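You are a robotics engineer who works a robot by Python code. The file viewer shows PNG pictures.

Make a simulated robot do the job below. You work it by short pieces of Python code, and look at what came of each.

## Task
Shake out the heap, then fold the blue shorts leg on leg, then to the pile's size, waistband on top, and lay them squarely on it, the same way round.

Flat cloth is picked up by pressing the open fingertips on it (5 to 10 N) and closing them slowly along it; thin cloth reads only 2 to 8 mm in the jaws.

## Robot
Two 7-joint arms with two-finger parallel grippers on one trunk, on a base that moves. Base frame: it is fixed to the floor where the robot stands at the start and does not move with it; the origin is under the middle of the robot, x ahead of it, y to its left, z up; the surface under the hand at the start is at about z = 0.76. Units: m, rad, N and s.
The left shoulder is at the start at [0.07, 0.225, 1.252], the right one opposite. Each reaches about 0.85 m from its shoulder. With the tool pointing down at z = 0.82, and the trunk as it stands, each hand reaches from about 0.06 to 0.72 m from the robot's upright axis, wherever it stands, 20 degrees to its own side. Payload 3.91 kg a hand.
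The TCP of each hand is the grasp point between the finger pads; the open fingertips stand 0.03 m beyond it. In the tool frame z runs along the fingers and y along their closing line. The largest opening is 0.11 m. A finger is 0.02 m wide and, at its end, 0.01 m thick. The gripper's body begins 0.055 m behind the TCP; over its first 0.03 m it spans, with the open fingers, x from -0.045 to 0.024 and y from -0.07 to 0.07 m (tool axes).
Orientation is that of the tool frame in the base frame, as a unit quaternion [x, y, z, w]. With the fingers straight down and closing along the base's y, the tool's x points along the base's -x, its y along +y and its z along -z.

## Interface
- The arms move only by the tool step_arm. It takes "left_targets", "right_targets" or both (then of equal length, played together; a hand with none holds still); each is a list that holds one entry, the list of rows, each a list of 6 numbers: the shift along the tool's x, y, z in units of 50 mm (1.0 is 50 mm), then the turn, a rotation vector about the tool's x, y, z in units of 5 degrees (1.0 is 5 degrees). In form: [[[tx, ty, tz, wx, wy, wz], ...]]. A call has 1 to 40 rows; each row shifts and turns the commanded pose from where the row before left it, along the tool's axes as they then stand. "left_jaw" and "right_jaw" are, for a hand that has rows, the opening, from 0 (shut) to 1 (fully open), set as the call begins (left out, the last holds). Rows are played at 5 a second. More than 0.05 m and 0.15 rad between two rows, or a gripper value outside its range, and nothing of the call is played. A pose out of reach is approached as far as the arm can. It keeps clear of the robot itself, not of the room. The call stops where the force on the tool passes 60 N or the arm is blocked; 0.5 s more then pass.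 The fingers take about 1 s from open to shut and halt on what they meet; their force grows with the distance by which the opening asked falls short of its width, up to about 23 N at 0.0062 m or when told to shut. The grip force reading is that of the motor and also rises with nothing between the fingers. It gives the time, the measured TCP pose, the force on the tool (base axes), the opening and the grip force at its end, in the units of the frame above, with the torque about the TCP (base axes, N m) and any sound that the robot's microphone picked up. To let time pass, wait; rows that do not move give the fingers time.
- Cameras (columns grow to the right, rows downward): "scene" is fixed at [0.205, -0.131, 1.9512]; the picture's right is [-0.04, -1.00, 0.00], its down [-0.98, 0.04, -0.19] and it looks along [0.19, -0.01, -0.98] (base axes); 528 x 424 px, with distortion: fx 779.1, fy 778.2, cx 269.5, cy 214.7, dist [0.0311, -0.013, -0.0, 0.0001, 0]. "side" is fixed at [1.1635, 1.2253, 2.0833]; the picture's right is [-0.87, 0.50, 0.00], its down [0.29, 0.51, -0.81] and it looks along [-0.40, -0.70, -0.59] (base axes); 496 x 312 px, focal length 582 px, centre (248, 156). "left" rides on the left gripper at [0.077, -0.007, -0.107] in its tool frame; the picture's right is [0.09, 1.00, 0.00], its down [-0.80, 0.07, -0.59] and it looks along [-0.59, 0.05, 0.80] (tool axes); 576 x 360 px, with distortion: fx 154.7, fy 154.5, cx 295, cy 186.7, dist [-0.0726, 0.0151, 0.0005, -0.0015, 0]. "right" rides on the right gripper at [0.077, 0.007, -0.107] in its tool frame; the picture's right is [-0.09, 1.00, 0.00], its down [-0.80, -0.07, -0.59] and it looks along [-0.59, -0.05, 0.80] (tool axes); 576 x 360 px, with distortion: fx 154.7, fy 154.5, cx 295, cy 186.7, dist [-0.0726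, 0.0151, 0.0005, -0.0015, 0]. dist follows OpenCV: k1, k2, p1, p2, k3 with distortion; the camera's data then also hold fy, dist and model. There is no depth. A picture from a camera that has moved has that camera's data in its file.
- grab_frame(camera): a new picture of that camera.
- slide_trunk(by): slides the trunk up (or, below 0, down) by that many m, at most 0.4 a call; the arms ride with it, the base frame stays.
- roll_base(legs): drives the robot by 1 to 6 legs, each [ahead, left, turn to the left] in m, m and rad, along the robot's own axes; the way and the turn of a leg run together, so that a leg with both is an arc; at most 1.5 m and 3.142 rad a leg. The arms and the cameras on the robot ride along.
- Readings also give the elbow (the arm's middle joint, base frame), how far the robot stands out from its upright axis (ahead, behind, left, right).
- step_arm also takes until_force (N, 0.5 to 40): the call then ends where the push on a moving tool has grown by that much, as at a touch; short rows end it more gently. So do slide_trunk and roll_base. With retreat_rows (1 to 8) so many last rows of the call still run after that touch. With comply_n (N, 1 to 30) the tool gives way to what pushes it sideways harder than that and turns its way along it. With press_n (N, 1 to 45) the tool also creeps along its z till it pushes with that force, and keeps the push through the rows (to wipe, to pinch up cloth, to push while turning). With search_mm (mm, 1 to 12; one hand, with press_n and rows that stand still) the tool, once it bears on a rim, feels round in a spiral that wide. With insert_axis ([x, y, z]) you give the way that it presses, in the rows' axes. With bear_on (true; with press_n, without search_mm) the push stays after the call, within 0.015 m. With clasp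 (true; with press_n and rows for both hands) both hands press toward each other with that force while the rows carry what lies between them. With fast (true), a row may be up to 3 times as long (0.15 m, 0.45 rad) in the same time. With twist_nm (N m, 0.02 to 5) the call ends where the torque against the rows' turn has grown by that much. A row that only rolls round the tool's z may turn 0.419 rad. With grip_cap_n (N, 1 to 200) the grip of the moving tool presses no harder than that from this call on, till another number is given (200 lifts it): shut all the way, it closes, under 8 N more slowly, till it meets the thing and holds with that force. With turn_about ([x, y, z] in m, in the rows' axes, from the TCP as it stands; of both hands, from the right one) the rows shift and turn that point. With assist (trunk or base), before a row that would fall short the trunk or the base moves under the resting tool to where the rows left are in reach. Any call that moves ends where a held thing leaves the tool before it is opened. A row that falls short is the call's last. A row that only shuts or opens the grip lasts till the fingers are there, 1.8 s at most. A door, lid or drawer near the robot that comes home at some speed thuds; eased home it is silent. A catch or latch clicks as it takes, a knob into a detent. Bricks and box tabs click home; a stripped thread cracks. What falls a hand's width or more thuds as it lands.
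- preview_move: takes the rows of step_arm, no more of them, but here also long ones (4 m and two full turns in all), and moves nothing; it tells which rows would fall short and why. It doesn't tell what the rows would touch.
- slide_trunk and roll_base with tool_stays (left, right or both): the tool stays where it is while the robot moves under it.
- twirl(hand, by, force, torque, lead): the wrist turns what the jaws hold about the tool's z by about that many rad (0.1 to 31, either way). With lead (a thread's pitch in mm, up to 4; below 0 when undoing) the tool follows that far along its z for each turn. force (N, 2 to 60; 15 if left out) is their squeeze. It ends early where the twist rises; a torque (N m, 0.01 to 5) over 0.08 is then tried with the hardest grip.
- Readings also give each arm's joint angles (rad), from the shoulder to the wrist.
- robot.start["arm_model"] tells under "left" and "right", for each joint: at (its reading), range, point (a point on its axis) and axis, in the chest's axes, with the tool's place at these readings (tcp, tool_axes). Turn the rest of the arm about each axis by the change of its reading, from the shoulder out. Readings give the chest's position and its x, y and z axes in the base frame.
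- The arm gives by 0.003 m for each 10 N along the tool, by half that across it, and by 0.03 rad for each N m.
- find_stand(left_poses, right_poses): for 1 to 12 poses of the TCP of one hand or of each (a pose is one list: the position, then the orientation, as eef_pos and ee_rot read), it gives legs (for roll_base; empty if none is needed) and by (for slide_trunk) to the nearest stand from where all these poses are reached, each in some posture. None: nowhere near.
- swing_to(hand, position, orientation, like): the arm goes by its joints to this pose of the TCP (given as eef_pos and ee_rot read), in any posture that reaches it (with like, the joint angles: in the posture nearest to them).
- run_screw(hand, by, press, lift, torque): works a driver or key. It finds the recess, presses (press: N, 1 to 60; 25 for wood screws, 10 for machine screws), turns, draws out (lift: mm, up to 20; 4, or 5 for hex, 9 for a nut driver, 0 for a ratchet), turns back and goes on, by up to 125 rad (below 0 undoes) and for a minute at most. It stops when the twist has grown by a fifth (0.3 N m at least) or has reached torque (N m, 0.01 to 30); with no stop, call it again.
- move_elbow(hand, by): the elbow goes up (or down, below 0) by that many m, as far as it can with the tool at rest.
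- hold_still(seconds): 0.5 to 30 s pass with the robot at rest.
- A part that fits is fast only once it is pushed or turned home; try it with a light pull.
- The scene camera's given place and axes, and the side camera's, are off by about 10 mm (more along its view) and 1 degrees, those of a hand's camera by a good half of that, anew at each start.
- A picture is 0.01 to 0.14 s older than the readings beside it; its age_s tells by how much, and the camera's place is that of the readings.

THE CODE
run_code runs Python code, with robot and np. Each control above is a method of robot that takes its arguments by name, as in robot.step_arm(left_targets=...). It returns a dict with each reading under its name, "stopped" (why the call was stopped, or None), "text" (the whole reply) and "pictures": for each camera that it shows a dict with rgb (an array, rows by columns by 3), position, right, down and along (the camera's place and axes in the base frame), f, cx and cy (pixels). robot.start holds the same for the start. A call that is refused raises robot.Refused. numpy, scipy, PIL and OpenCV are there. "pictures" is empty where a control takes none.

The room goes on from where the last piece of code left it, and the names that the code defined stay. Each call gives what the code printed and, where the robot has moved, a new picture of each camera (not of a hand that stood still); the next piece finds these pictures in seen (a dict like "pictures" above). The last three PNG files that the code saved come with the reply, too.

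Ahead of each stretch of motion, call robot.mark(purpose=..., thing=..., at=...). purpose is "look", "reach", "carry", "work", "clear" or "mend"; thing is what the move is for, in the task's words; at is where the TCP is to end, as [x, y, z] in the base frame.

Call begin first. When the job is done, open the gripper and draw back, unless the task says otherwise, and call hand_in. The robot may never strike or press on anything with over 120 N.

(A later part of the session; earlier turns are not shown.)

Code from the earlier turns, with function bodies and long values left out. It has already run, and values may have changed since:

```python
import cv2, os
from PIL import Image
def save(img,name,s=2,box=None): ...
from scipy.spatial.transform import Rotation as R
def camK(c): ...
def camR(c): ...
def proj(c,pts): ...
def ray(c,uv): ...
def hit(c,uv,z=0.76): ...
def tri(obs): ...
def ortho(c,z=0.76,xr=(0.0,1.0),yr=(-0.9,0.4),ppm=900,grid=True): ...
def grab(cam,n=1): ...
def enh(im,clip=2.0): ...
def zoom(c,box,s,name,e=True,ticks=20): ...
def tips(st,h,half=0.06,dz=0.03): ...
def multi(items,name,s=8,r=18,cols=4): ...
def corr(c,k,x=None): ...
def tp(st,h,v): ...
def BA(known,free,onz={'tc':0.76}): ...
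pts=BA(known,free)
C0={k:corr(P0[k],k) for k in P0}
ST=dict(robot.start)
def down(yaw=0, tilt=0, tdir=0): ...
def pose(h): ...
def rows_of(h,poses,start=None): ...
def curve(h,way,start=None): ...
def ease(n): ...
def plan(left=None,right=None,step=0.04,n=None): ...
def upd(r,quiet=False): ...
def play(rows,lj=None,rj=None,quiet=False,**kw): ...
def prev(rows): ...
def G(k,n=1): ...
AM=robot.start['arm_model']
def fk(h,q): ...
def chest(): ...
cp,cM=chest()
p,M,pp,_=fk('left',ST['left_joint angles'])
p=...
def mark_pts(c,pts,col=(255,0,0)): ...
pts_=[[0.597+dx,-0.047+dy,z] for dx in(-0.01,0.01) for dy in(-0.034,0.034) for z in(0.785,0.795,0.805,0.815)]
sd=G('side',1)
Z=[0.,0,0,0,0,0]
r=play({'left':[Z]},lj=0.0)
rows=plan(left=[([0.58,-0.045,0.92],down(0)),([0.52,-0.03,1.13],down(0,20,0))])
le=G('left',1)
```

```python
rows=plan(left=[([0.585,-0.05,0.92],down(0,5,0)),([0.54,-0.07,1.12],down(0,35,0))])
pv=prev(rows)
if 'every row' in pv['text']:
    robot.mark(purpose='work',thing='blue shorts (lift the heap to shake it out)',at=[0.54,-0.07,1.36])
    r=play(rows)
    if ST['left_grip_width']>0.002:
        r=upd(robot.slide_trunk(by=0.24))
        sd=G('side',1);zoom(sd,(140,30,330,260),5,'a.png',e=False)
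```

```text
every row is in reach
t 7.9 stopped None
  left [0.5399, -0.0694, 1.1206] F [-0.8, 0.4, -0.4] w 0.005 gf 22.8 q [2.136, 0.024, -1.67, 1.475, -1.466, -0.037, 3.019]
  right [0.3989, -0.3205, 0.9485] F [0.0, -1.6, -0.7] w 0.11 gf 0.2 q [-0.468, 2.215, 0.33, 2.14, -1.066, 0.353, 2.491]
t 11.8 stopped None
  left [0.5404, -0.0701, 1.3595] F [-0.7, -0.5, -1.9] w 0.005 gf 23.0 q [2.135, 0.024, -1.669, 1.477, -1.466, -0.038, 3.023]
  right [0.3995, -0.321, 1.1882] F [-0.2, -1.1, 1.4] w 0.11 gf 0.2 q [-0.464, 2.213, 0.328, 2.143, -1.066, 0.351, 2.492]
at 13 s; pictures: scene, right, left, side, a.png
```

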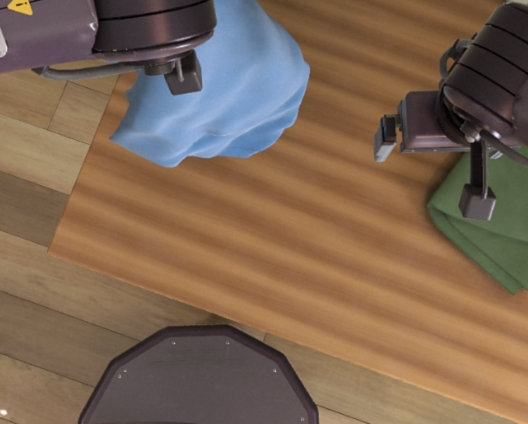

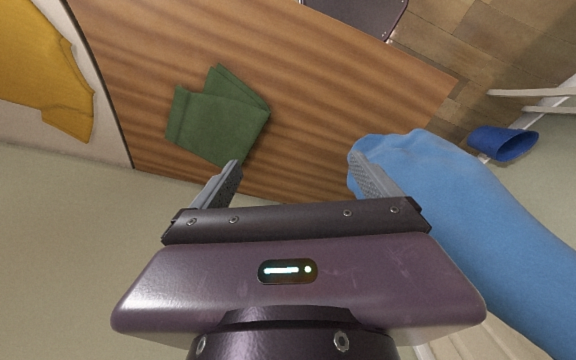

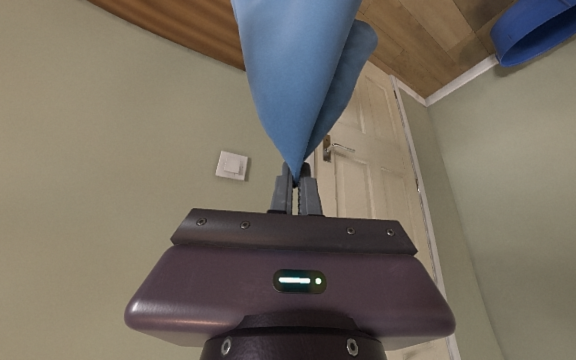

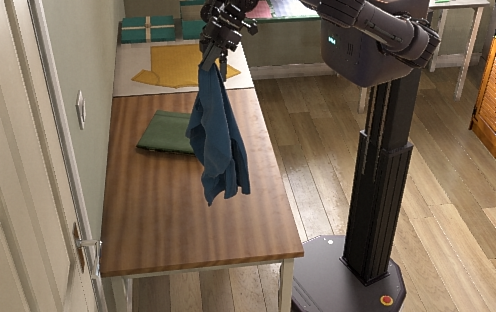

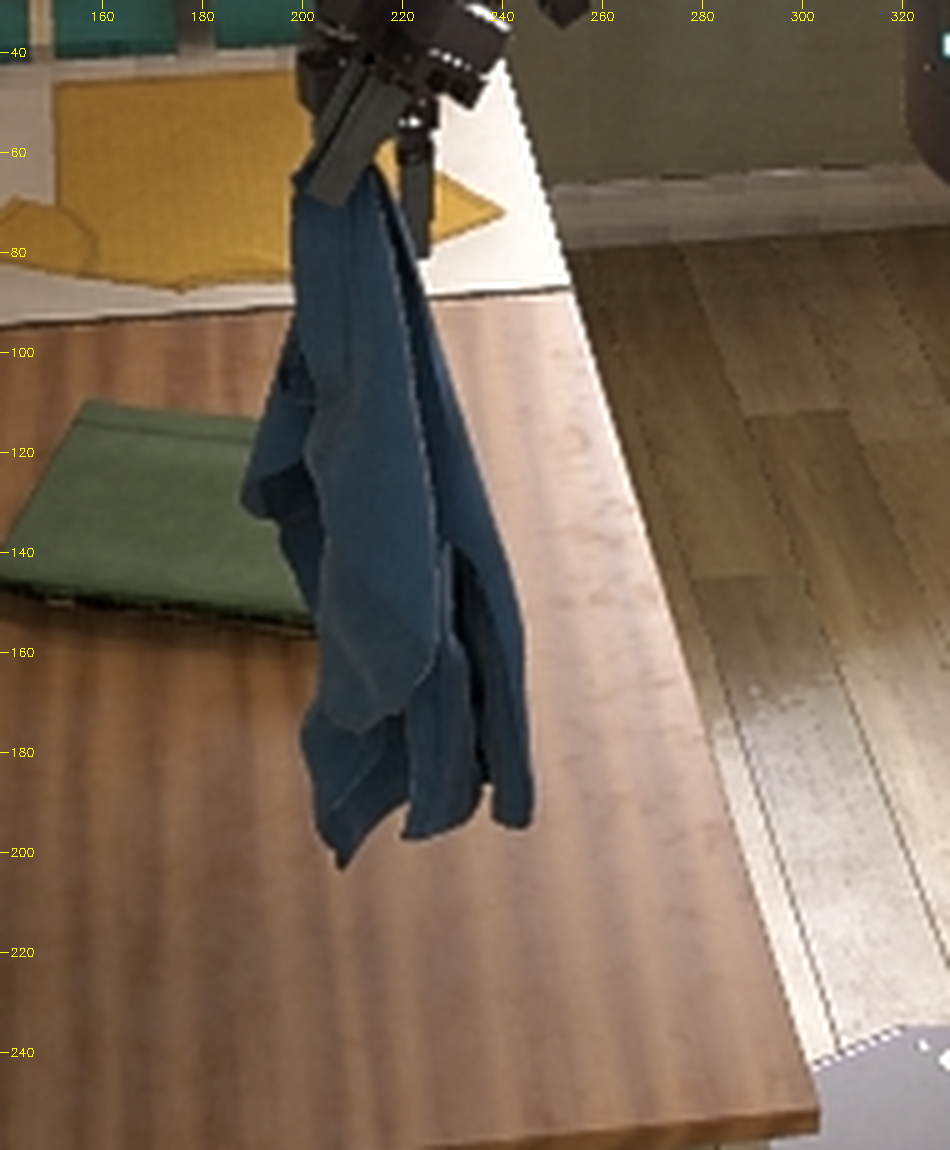

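```python
H={k:G(k,3) for k in['scene','side','left','right']}
zoom(H['side'],(170,45,265,215),7,'a.png')
zoom(H['right'],(330,100,576,360),4,'b.png')
zoom(H['left'],(200,0,400,200),5,'c.png')
```

```text
at 19 s; pictures: a.png, b.png, c.png
```

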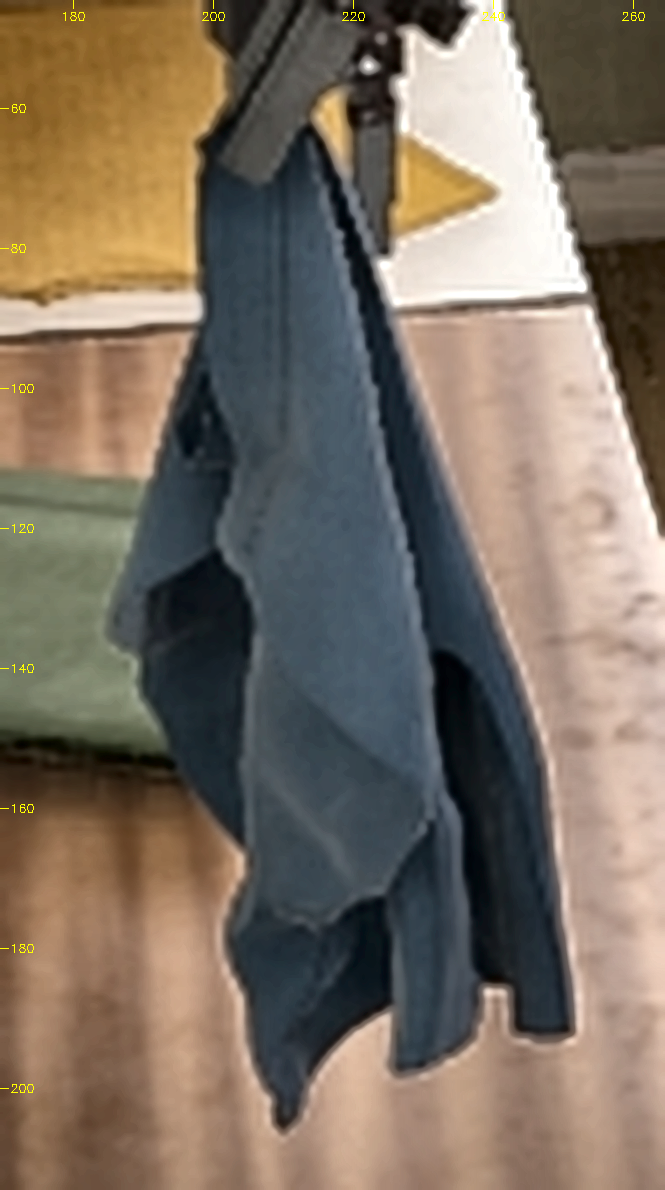

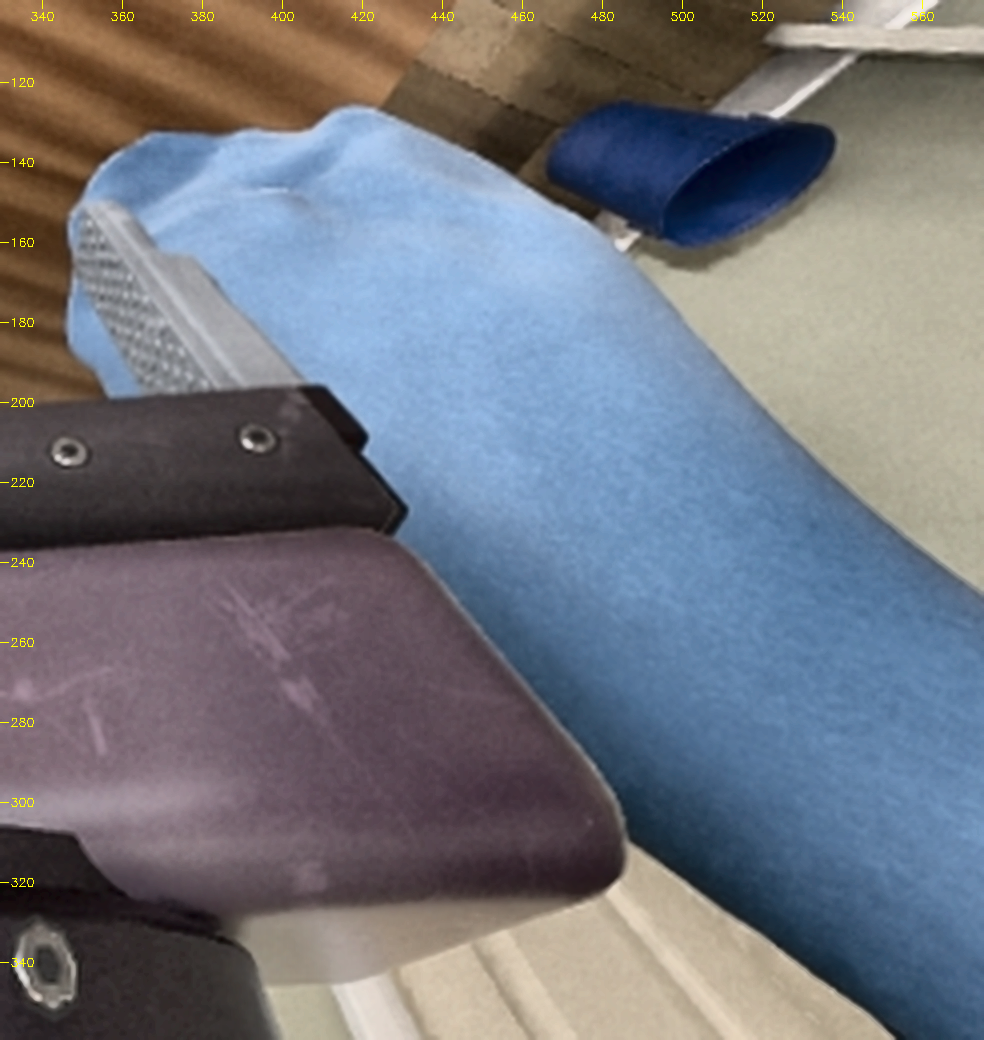

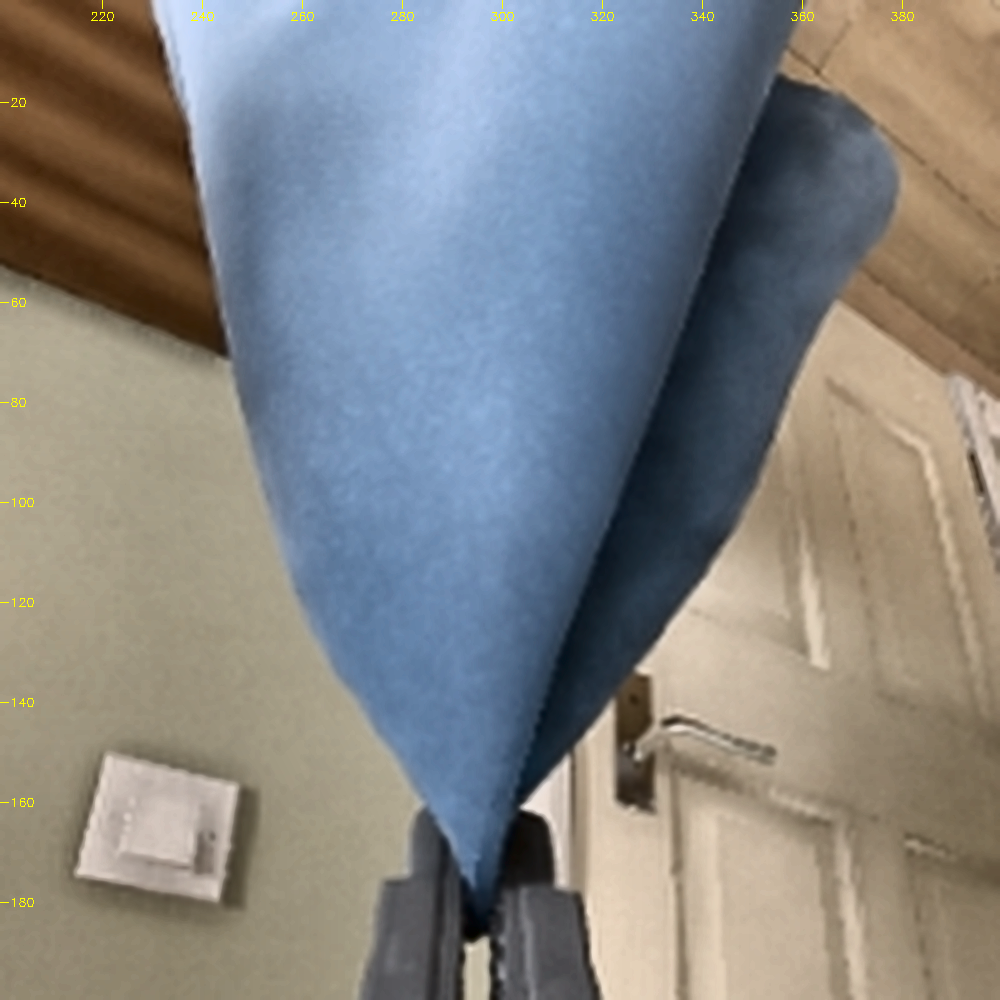

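```python
TH=np.degrees(np.arctan2(-0.363,0.932))
O=np.array([0.360,0.192,0]);UU=np.array([np.sin(np.radians(TH)),-np.cos(np.radians(TH)),0]);VV=np.array([np.cos(np.radians(TH)),np.sin(np.radians(TH)),0])
def T(u,v,z): return O+u*UU+v*VV+np.array([0,0,z])
def uv(p): p=np.array(p);d=p-O;return np.stack([d@UU,d@VV,p[...,2]],-1)
def TD(yaw=0,tilt=0,tdir=0): return down(yaw+TH,tilt,tdir+TH)   # angles from the table's v axis, + to the left
def tortho(c,z=0.765,ur=(-0.12,0.95),vr=(-0.1,0.66),ppm=1100,grid=True,e=False):
    Hh=int((vr[1]-vr[0])*ppm);W=int((ur[1]-ur[0])*ppm)
    V_,U_=np.meshgrid(vr[1]-np.arange(Hh)/ppm,ur[0]+np.arange(W)/ppm,indexing='ij')
    p=O+U_.reshape(-1,1)*UU+V_.reshape(-1,1)*VV+np.array([0,0,z])
    m=proj(c,p).astype(np.float32)
    im=np.ascontiguousarray(cv2.remap(c['rgb'],m[:,0].reshape(Hh,W),m[:,1].reshape(Hh,W),cv2.INTER_CUBIC))
    if e: im=np.ascontiguousarray(enh(im))
    if grid:
        ov=im.copy()
        for x in np.arange(np.ceil(vr[0]*10)/10,vr[1],0.1):
            r=int(round((vr[1]-x)*ppm));cv2.line(ov,(0,r),(W,r),(255,255,255),1)
            for i in(im,ov):cv2.putText(i,'%.1f'%x,(2,r-2),0,0.45,(255,255,0),1)
        for y in np.arange(np.ceil(ur[0]*10)/10,ur[1],0.1):
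            r=int(round((y-ur[0])*ppm));cv2.line(ov,(r,0),(r,Hh),(255,255,255),1)
            for i in(im,ov):cv2.putText(i,'%.1f'%y,(r+2,12),0,0.45,(255,255,0),1)
        im=cv2.addWeighted(im,0.75,ov,0.25,0)
    return im
def sv(im,n): Image.fromarray(im).save(n)
def base_leg(u,v,head):
    x,y,h=ST['robot x, y, heading'];t=T(u,v,0)[:2]-[x,y];dh=np.radians(head+TH)-h
    d=np.array([[np.cos(h),np.sin(h)],[-np.sin(h),np.cos(h)]])@t
    if abs(dh)>1e-3:   # arc: way and turn run together
        A=np.array([[np.sin(dh),-(1-np.cos(dh))],[1-np.cos(dh),np.sin(dh)]])/dh;d=np.linalg.solve(A,d)
    return [float(d[0]),float(d[1]),float(dh)]
def where():
    x,y,h=ST['robot x, y, heading'];print('base uv',uv([x,y,0]).round(3)[:2],'head',round(np.degrees(h)-TH,1),'chest z',ST['chest position'][2],'L',uv(ST['left_eef_pos']).round(3),'R',uv(ST['right_eef_pos']).round(3))
where()
for k,p in pts.items(): print(k,uv(p).round(3))
print('gB',uv([0.622,-0.565,0.793]).round(3))
print(tri([(H['side'],(210,206)),(H['scene'],(240,10))])[0],tri([(H['side'],(226,198)),(H['scene'],(110,139))]),tri([(H['side'],(250,192)),(H['scene'],(175,166))]))
sv(tortho(H['right'],z=0.793),'a.png');sv(tortho(H['scene'],z=0.793),'b.png')
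leg=base_leg(0.25,-0.235,0);print(leg)
robot.mark(purpose='carry',thing='blue shorts',at=T(0.32,0.305,1.36).tolist())
r=upd(robot.roll_base(legs=[leg]));where()
```

```text
base uv [ 0.311 -0.268] head 21.3 chest z 1.4165 L [0.179 0.263 1.36 ] R [0.464 0.223 1.188]
tc [ 0.   -0.    0.76]
hem [0.178 0.075 0.771]
g1 [0.689 0.17  0.783]
gC [0.863 0.43  0.794]
gD [0.802 0.253 0.792]
g2 [0.706 0.183 0.788]
gA [0.528 0.256 0.793]
crotch [0.292 0.143 0.817]
gB [0.61  0.519 0.793]
[ 0.62283541 -0.07204653  0.89677238] (array([0.51623594, 0.04560516, 0.93069443]), [array([10.8,  1.5]), array([ 12.8, -20.6])]) (array([ 0.44788982, -0.01338258,  0.89172091]), [array([-3.5, -0.6]), array([-4.6,  6.6])])
[0.04384184642345114, 0.053785581723175505, -0.37240896749499897]
t 20.5 stopped None
  left [0.5304, -0.2154, 1.361] F [-0.7, 0.9, -0.3] w 0.005 gf 23.1 q [2.136, 0.024, -1.669, 1.477, -1.468, -0.038, 3.025]
  right [0.3085, -0.399, 1.1887] F [-0.2, -2.0, 1.1] w 0.11 gf 0.0 q [-0.463, 2.211, 0.326, 2.145, -1.068, 0.351, 2.492]
base uv [ 0.251 -0.234] head 0.1 chest z 1.4166 L [0.318 0.307 1.361] R [0.569 0.167 1.189]
at 21 s; pictures: scene, right, left, side, a.png, b.png
```

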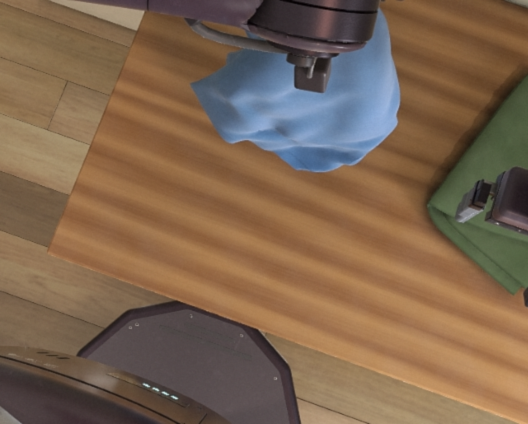

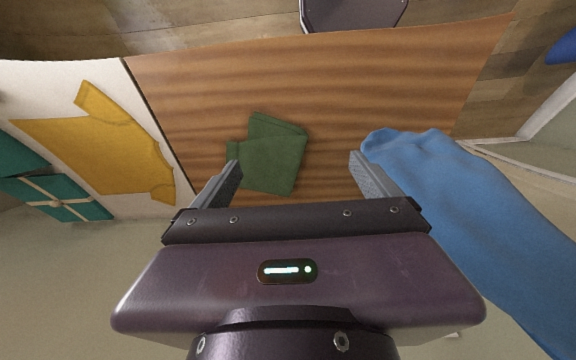

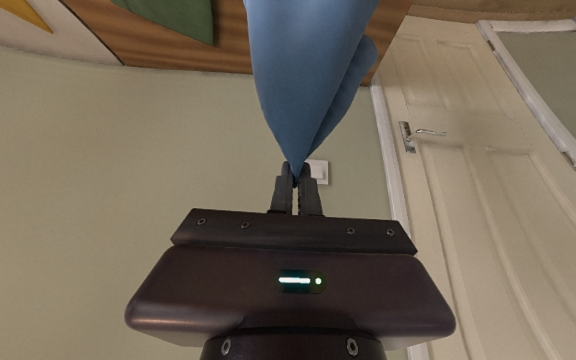

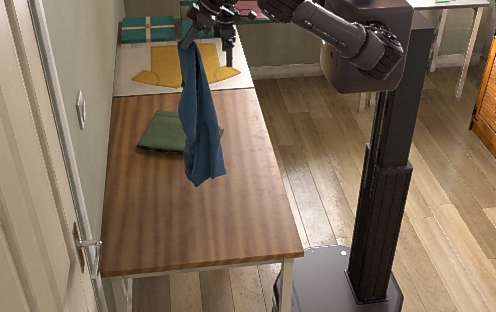

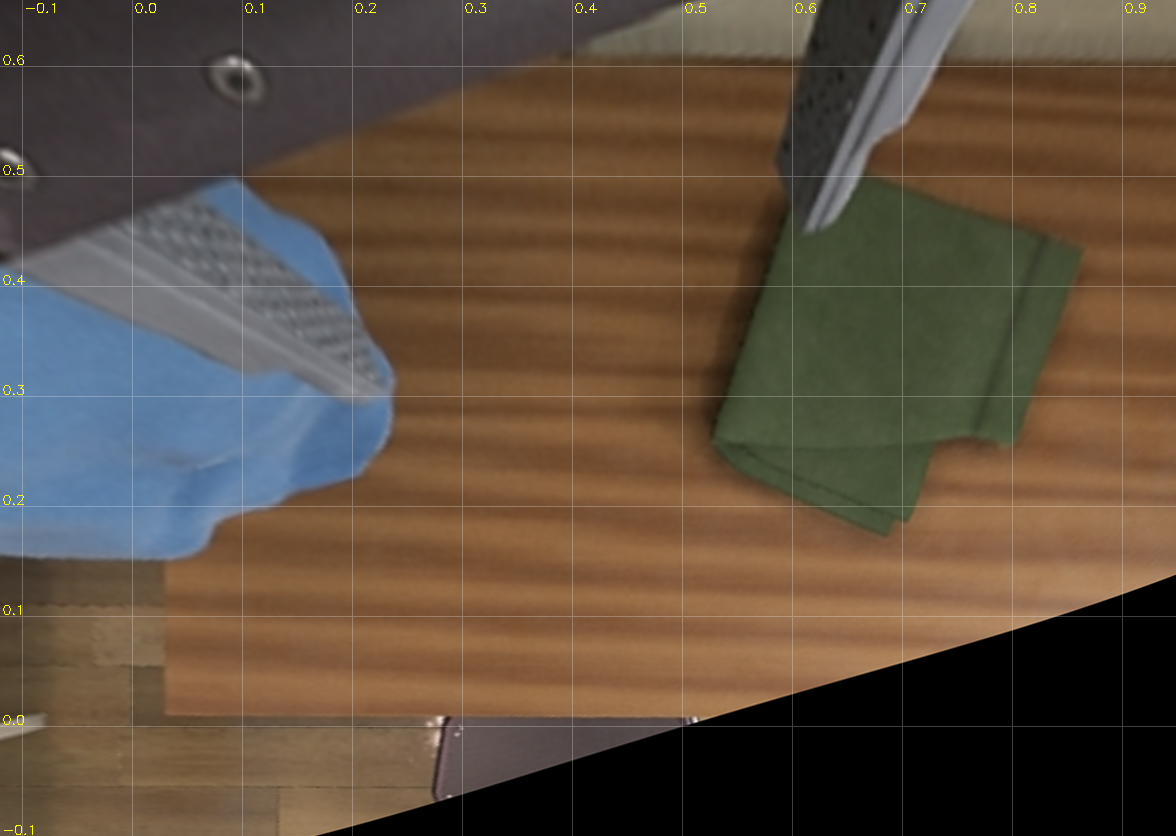

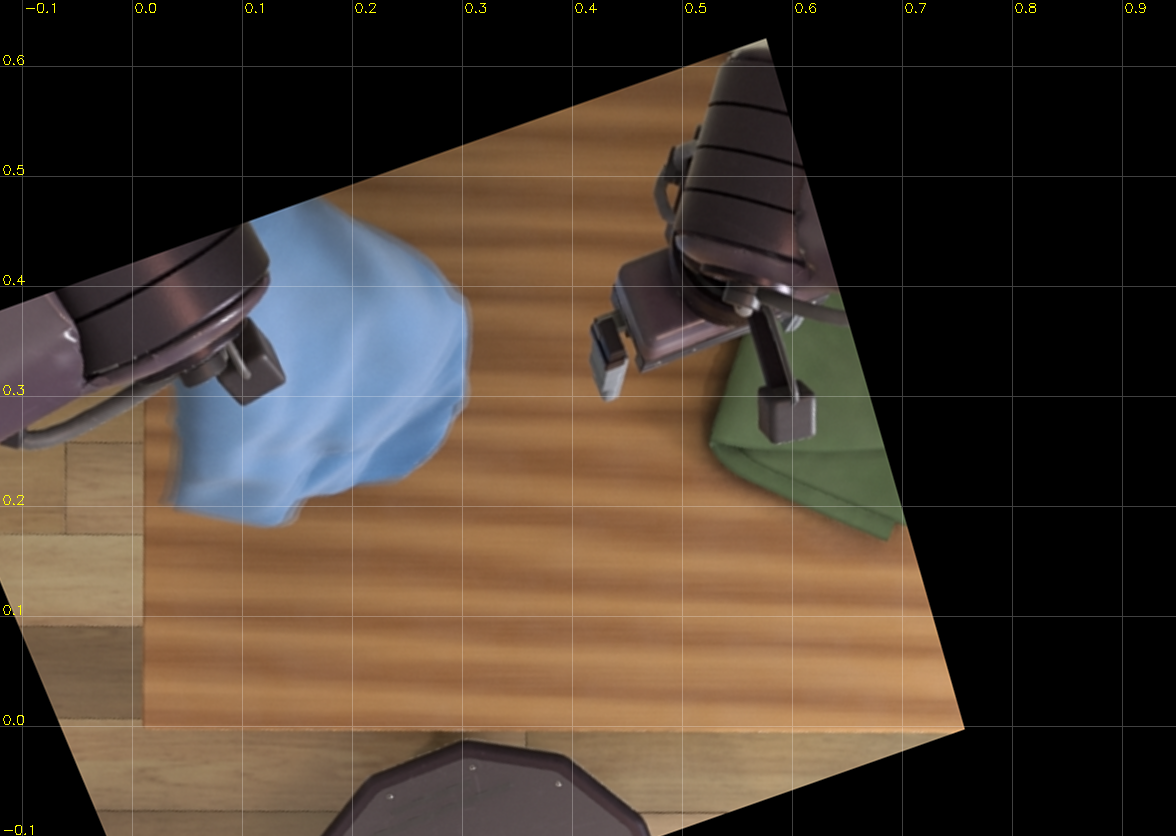

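```python
rowsA=plan(left=[(T(0.26,0.43,1.35),TD(0,45,0)),(T(0.245,0.50,1.27),TD(0,50,0)),(T(0.24,0.44,1.16),TD(0,45,0)),(T(0.24,0.26,0.96),TD(0,35,0)),(T(0.24,0.055,0.825),TD(0,20,0))],step=0.04)
print(len(rowsA['left']))
pv=prev(rowsA)
```

```text
24
every row is in reach
at 26 s; pictures: scene, side
```

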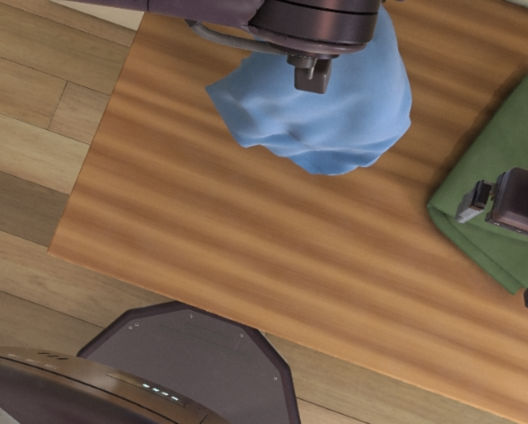

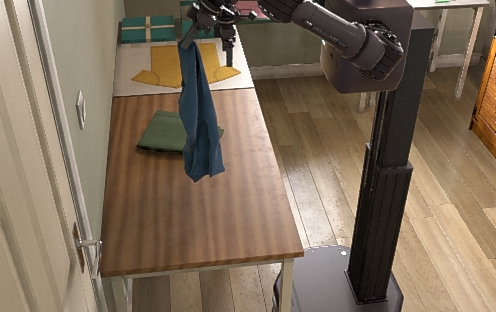

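```python
robot.mark(purpose='work',thing='blue shorts (draw them out on the table)',at=T(0.24,0.055,0.825).tolist())
r=play(rowsA);where()
H={k:G(k,2) for k in['scene','side','left','right']}
sv(tortho(H['scene'],ur=(-0.1,0.7),e=True),'a.png')
zoom(H['side'],(100,130,310,270),6,'b.png')
sv(tortho(H['right'],ur=(-0.1,0.7),e=True),'c.png')
```

```text
t 32.6 stopped None
  left [0.3251, -0.0499, 0.8255] F [-0.2, -1.0, 1.5] w 0.005 gf 23.7 q [0.808, 0.281, -2.005, 1.578, -0.623, -1.045, 2.56]
  right [0.3096, -0.399, 1.1885] F [-1.3, -2.7, 1.7] w 0.11 gf 0.1 q [-0.464, 2.217, 0.325, 2.14, -1.065, 0.354, 2.491]
base uv [ 0.25  -0.234] head 0.3 chest z 1.4159 L [0.238 0.055 0.826] R [0.569 0.168 1.188]
at 33 s; pictures: scene, left, side, a.png, b.png, c.png
```

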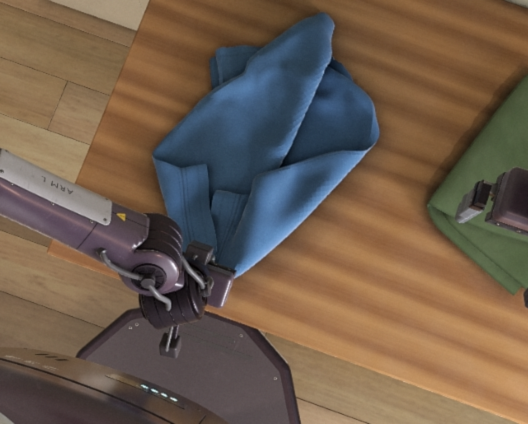

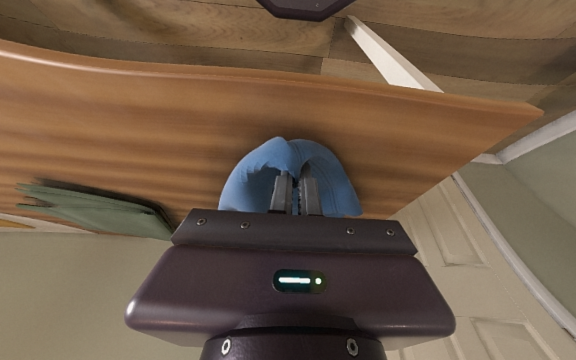

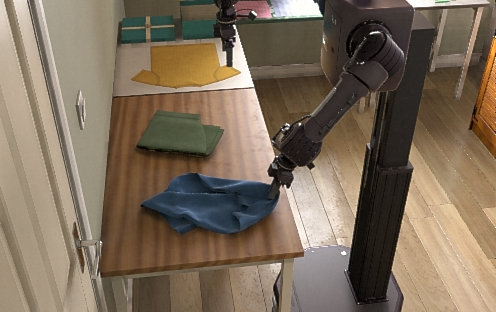

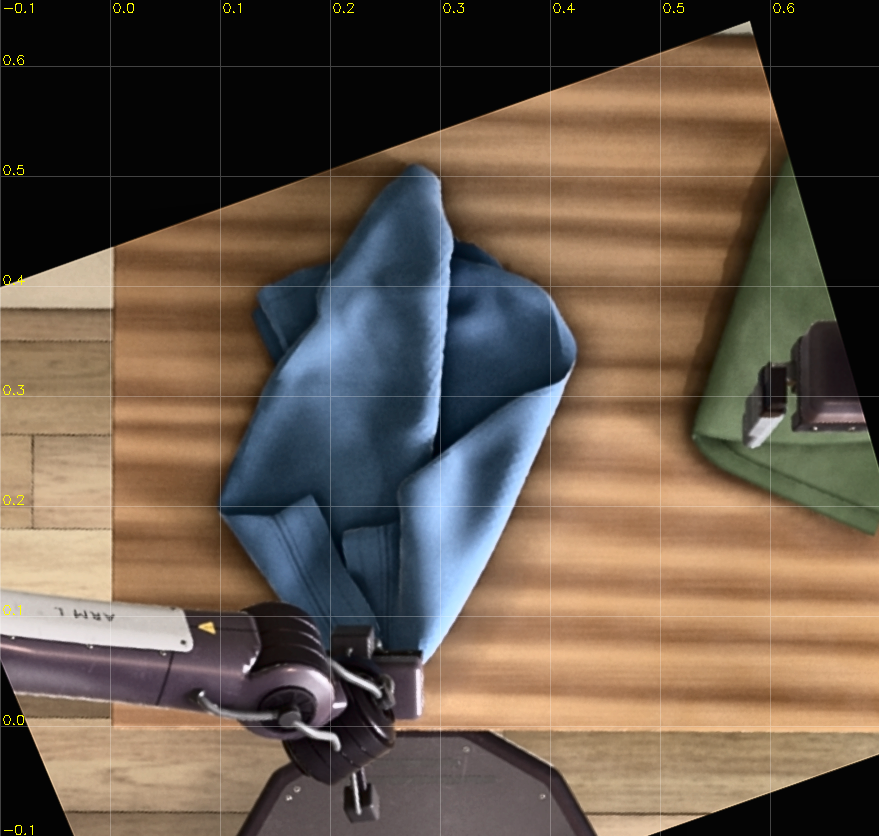

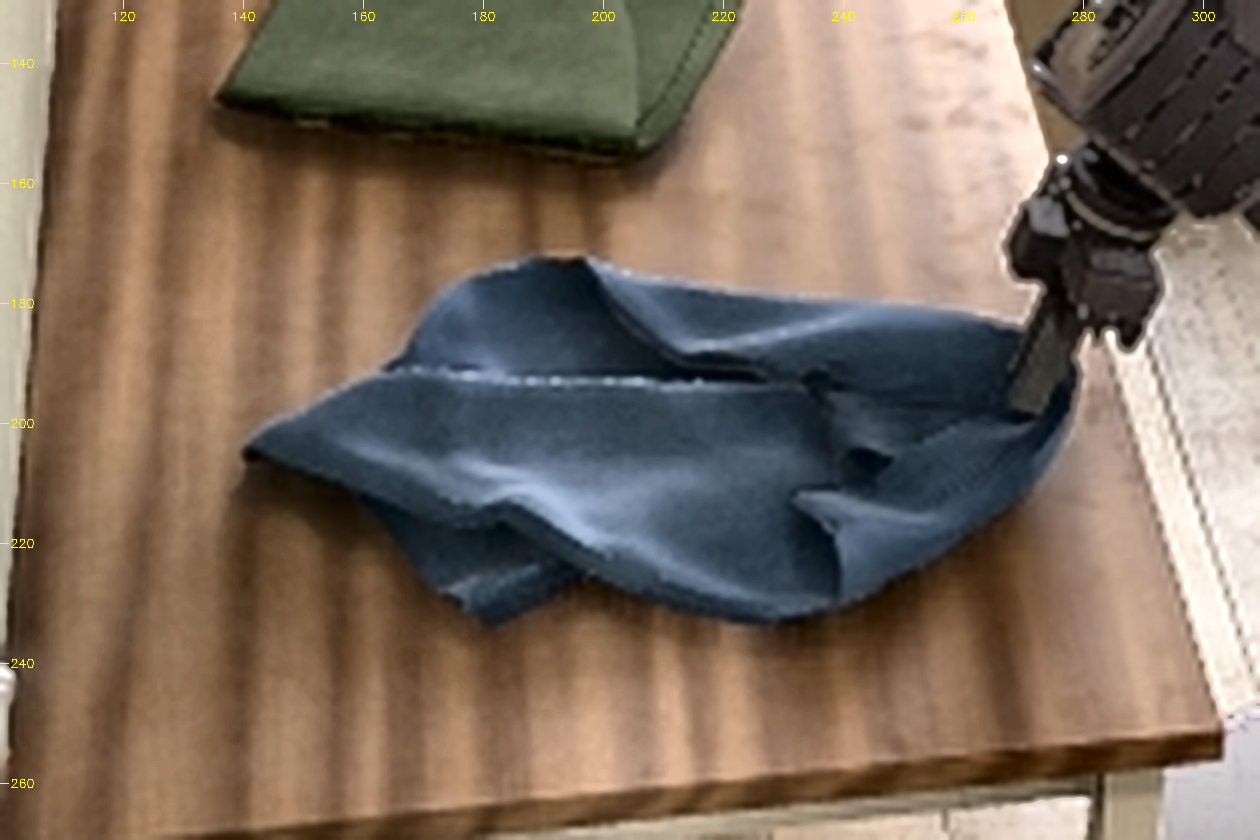

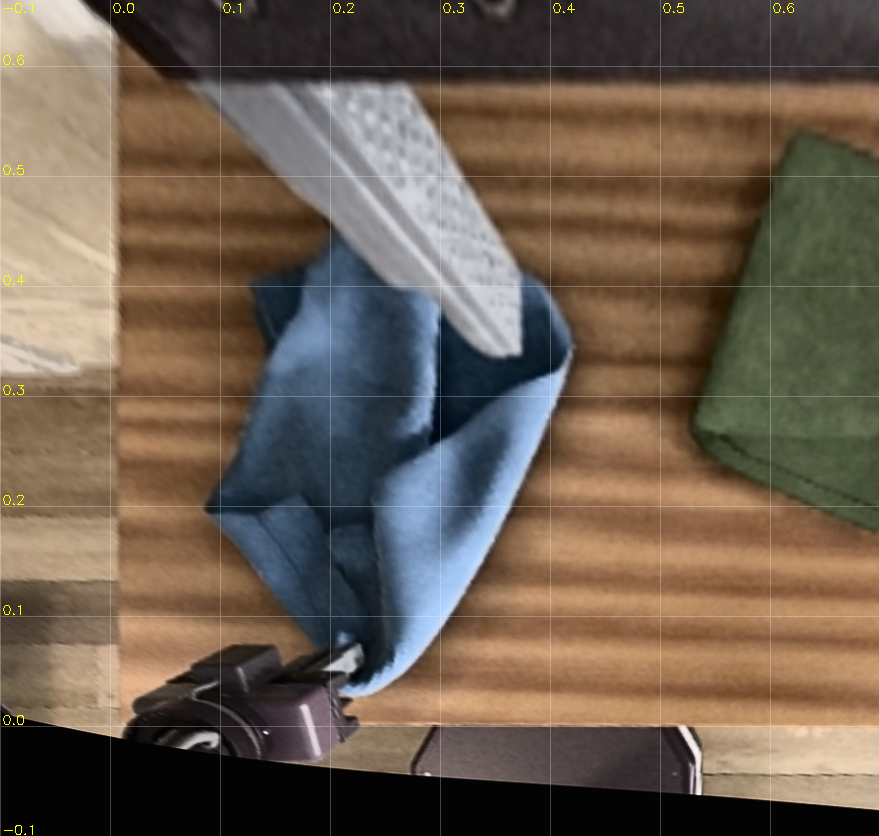

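```python
H={k:G(k,4) for k in['scene','side','right']}
zoom(H['scene'],(140,130,290,290),7,'a.png',ticks=10)
zoom(H['side'],(215,170,290,240),14,'b.png',ticks=10)
zoom(H['right'],(360,50,470,150),10,'c.png',ticks=10)
```

```text
at 33 s; pictures: a.png, b.png, c.png
```

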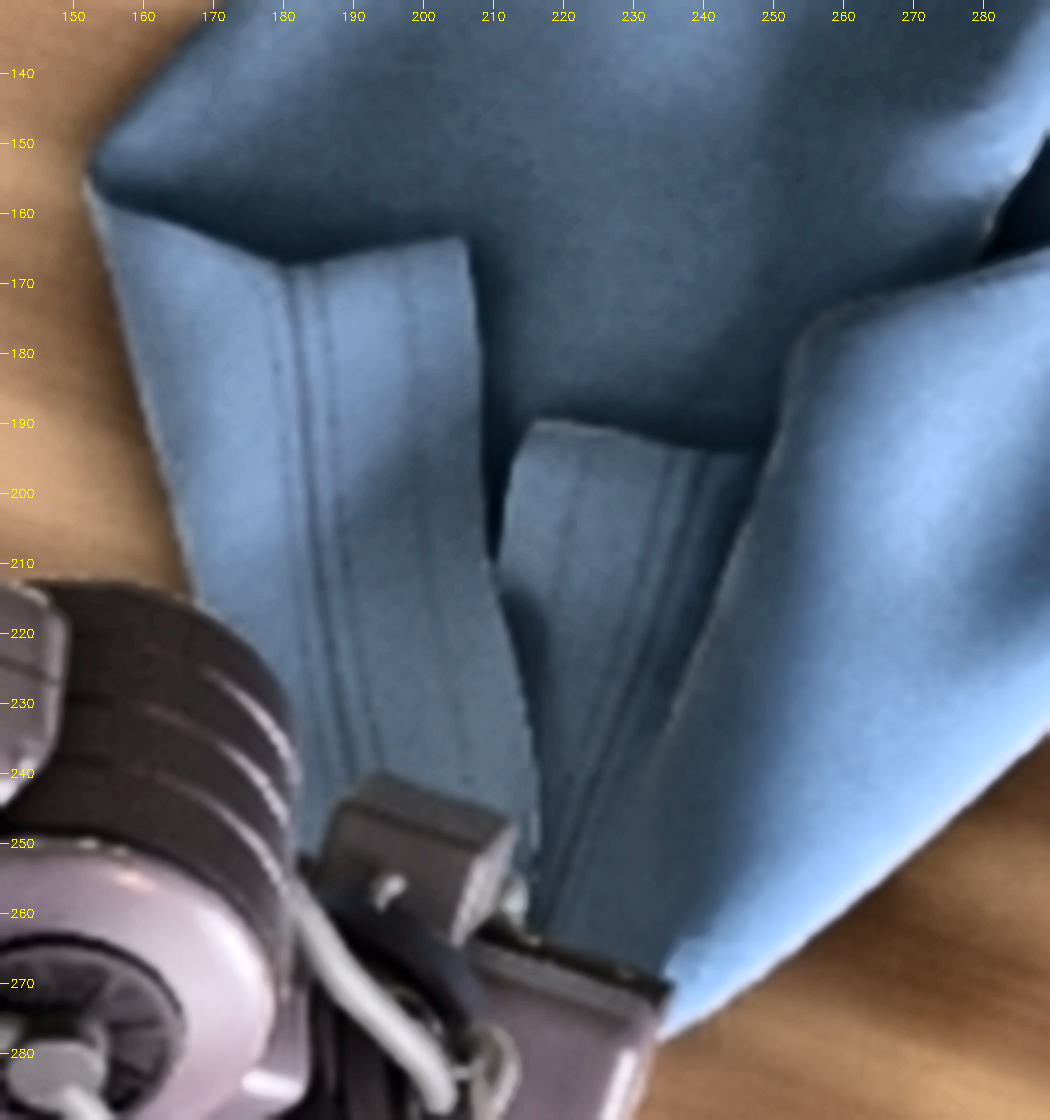

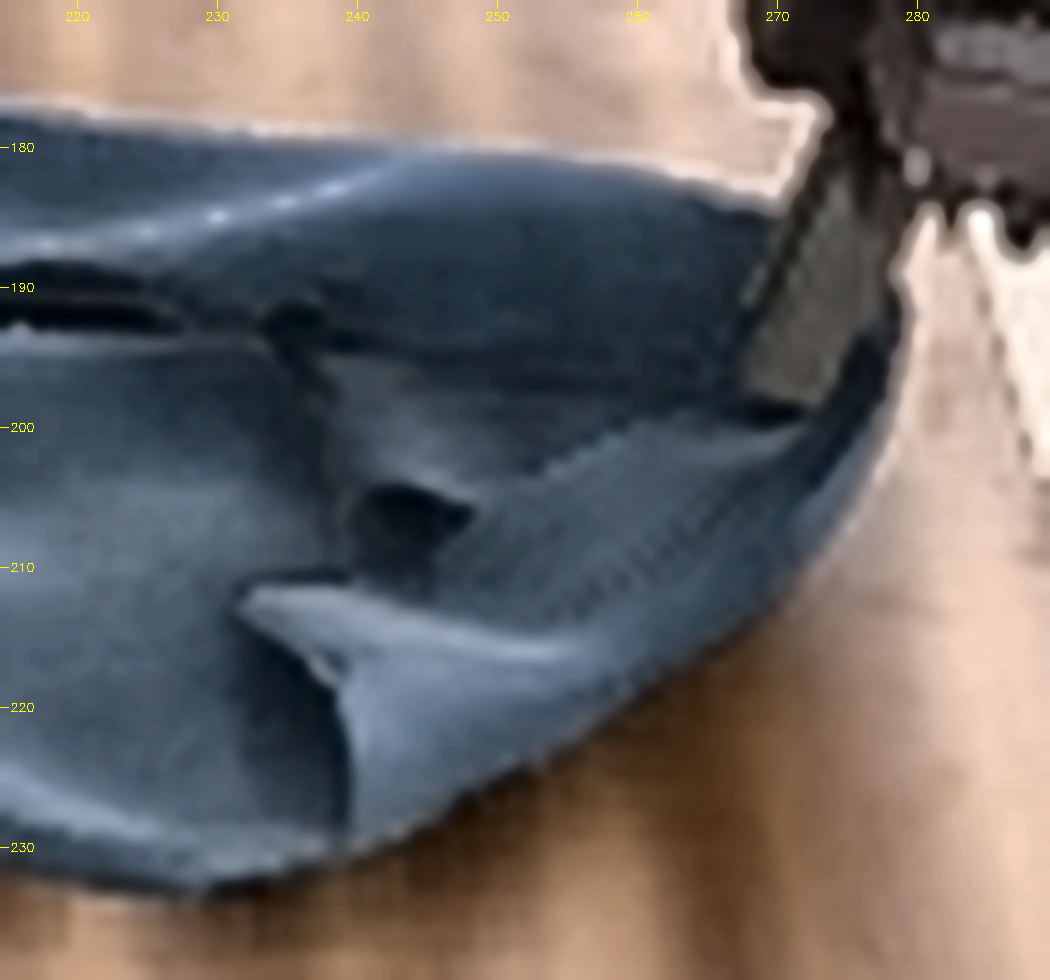

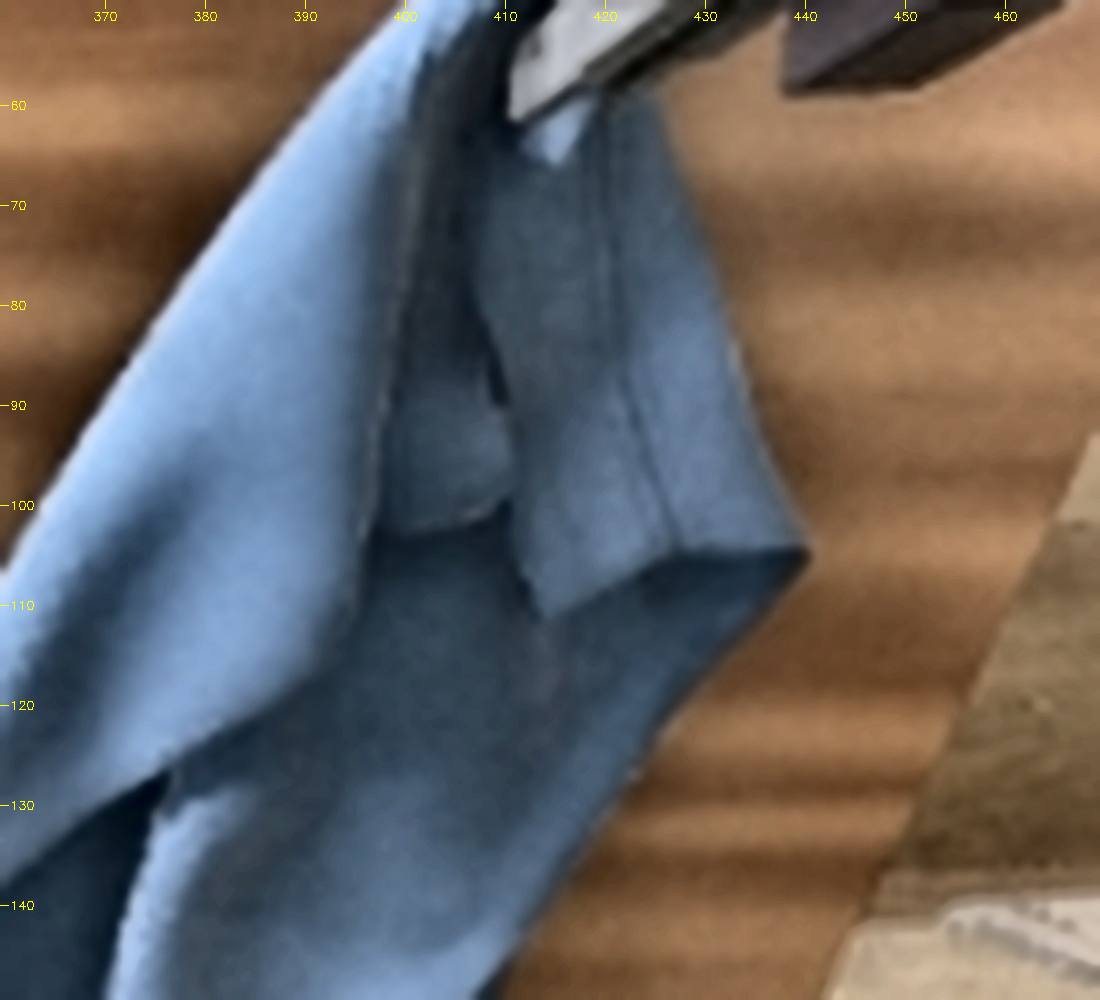

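```python
sc,sd,ri=H['scene'],H['side'],H['right']
for n,o in {'Lcorner':[(sc,(206,163.5)),(sd,(231.5,212)),(ri,(414,111.5))],
  'Lseam':[(sc,(181,167.5)),(sd,(238.5,218.5)),(ri,(427,104.5))],
  'Lfold':[(sc,(152.5,155.5)),(sd,(239,229)),(ri,(440.5,104.5))],
  'Rcorner':[(sc,(216,190)),(sd,(239.5,205)),(ri,(410,100.5))],
  'Rseam':[(sc,(239,194)),(sd,(238,195.5)),(ri,(398,103))],
  'Rbulge':[(sc,(254,176)),(ri,(394,112))],
  }.items():
    p,e=tri(o);print(n,uv(p).round(3),[x.tolist() for x in e])
print(uv(tp(ST,'left',[0,0,0.03])))
sv(tortho(sc,z=0.79,ur=(0.05,0.4),vr=(0,0.3),ppm=3000,e=True),'a.png')
```

```text
Lcorner [0.186 0.206 0.787] [[-0.2, 0.7], [-0.8, -0.1], [0.4, -0.6]]
Lseam [0.152 0.187 0.787] [[-0.7, 0.6], [-0.8, -0.2], [0.1, -0.5]]
Lfold [0.104 0.191 0.785] [[-0.3, 0.6], [-0.4, -0.0], [0.1, -0.0]]
Rcorner [0.214 0.173 0.79 ] [[-0.6, -0.5], [-0.2, -0.2], [-0.2, -0.4]]
Rseam [0.253 0.175 0.799] [[0.6, 1.0], [-1.1, 0.1], [0.9, -1.0]]
Rbulge [0.264 0.205 0.805] [[-0.8, 2.1], [-0.2, 1.2]]
[0.23806689 0.06554892 0.79731515]
at 33 s; pictures: a.png
```

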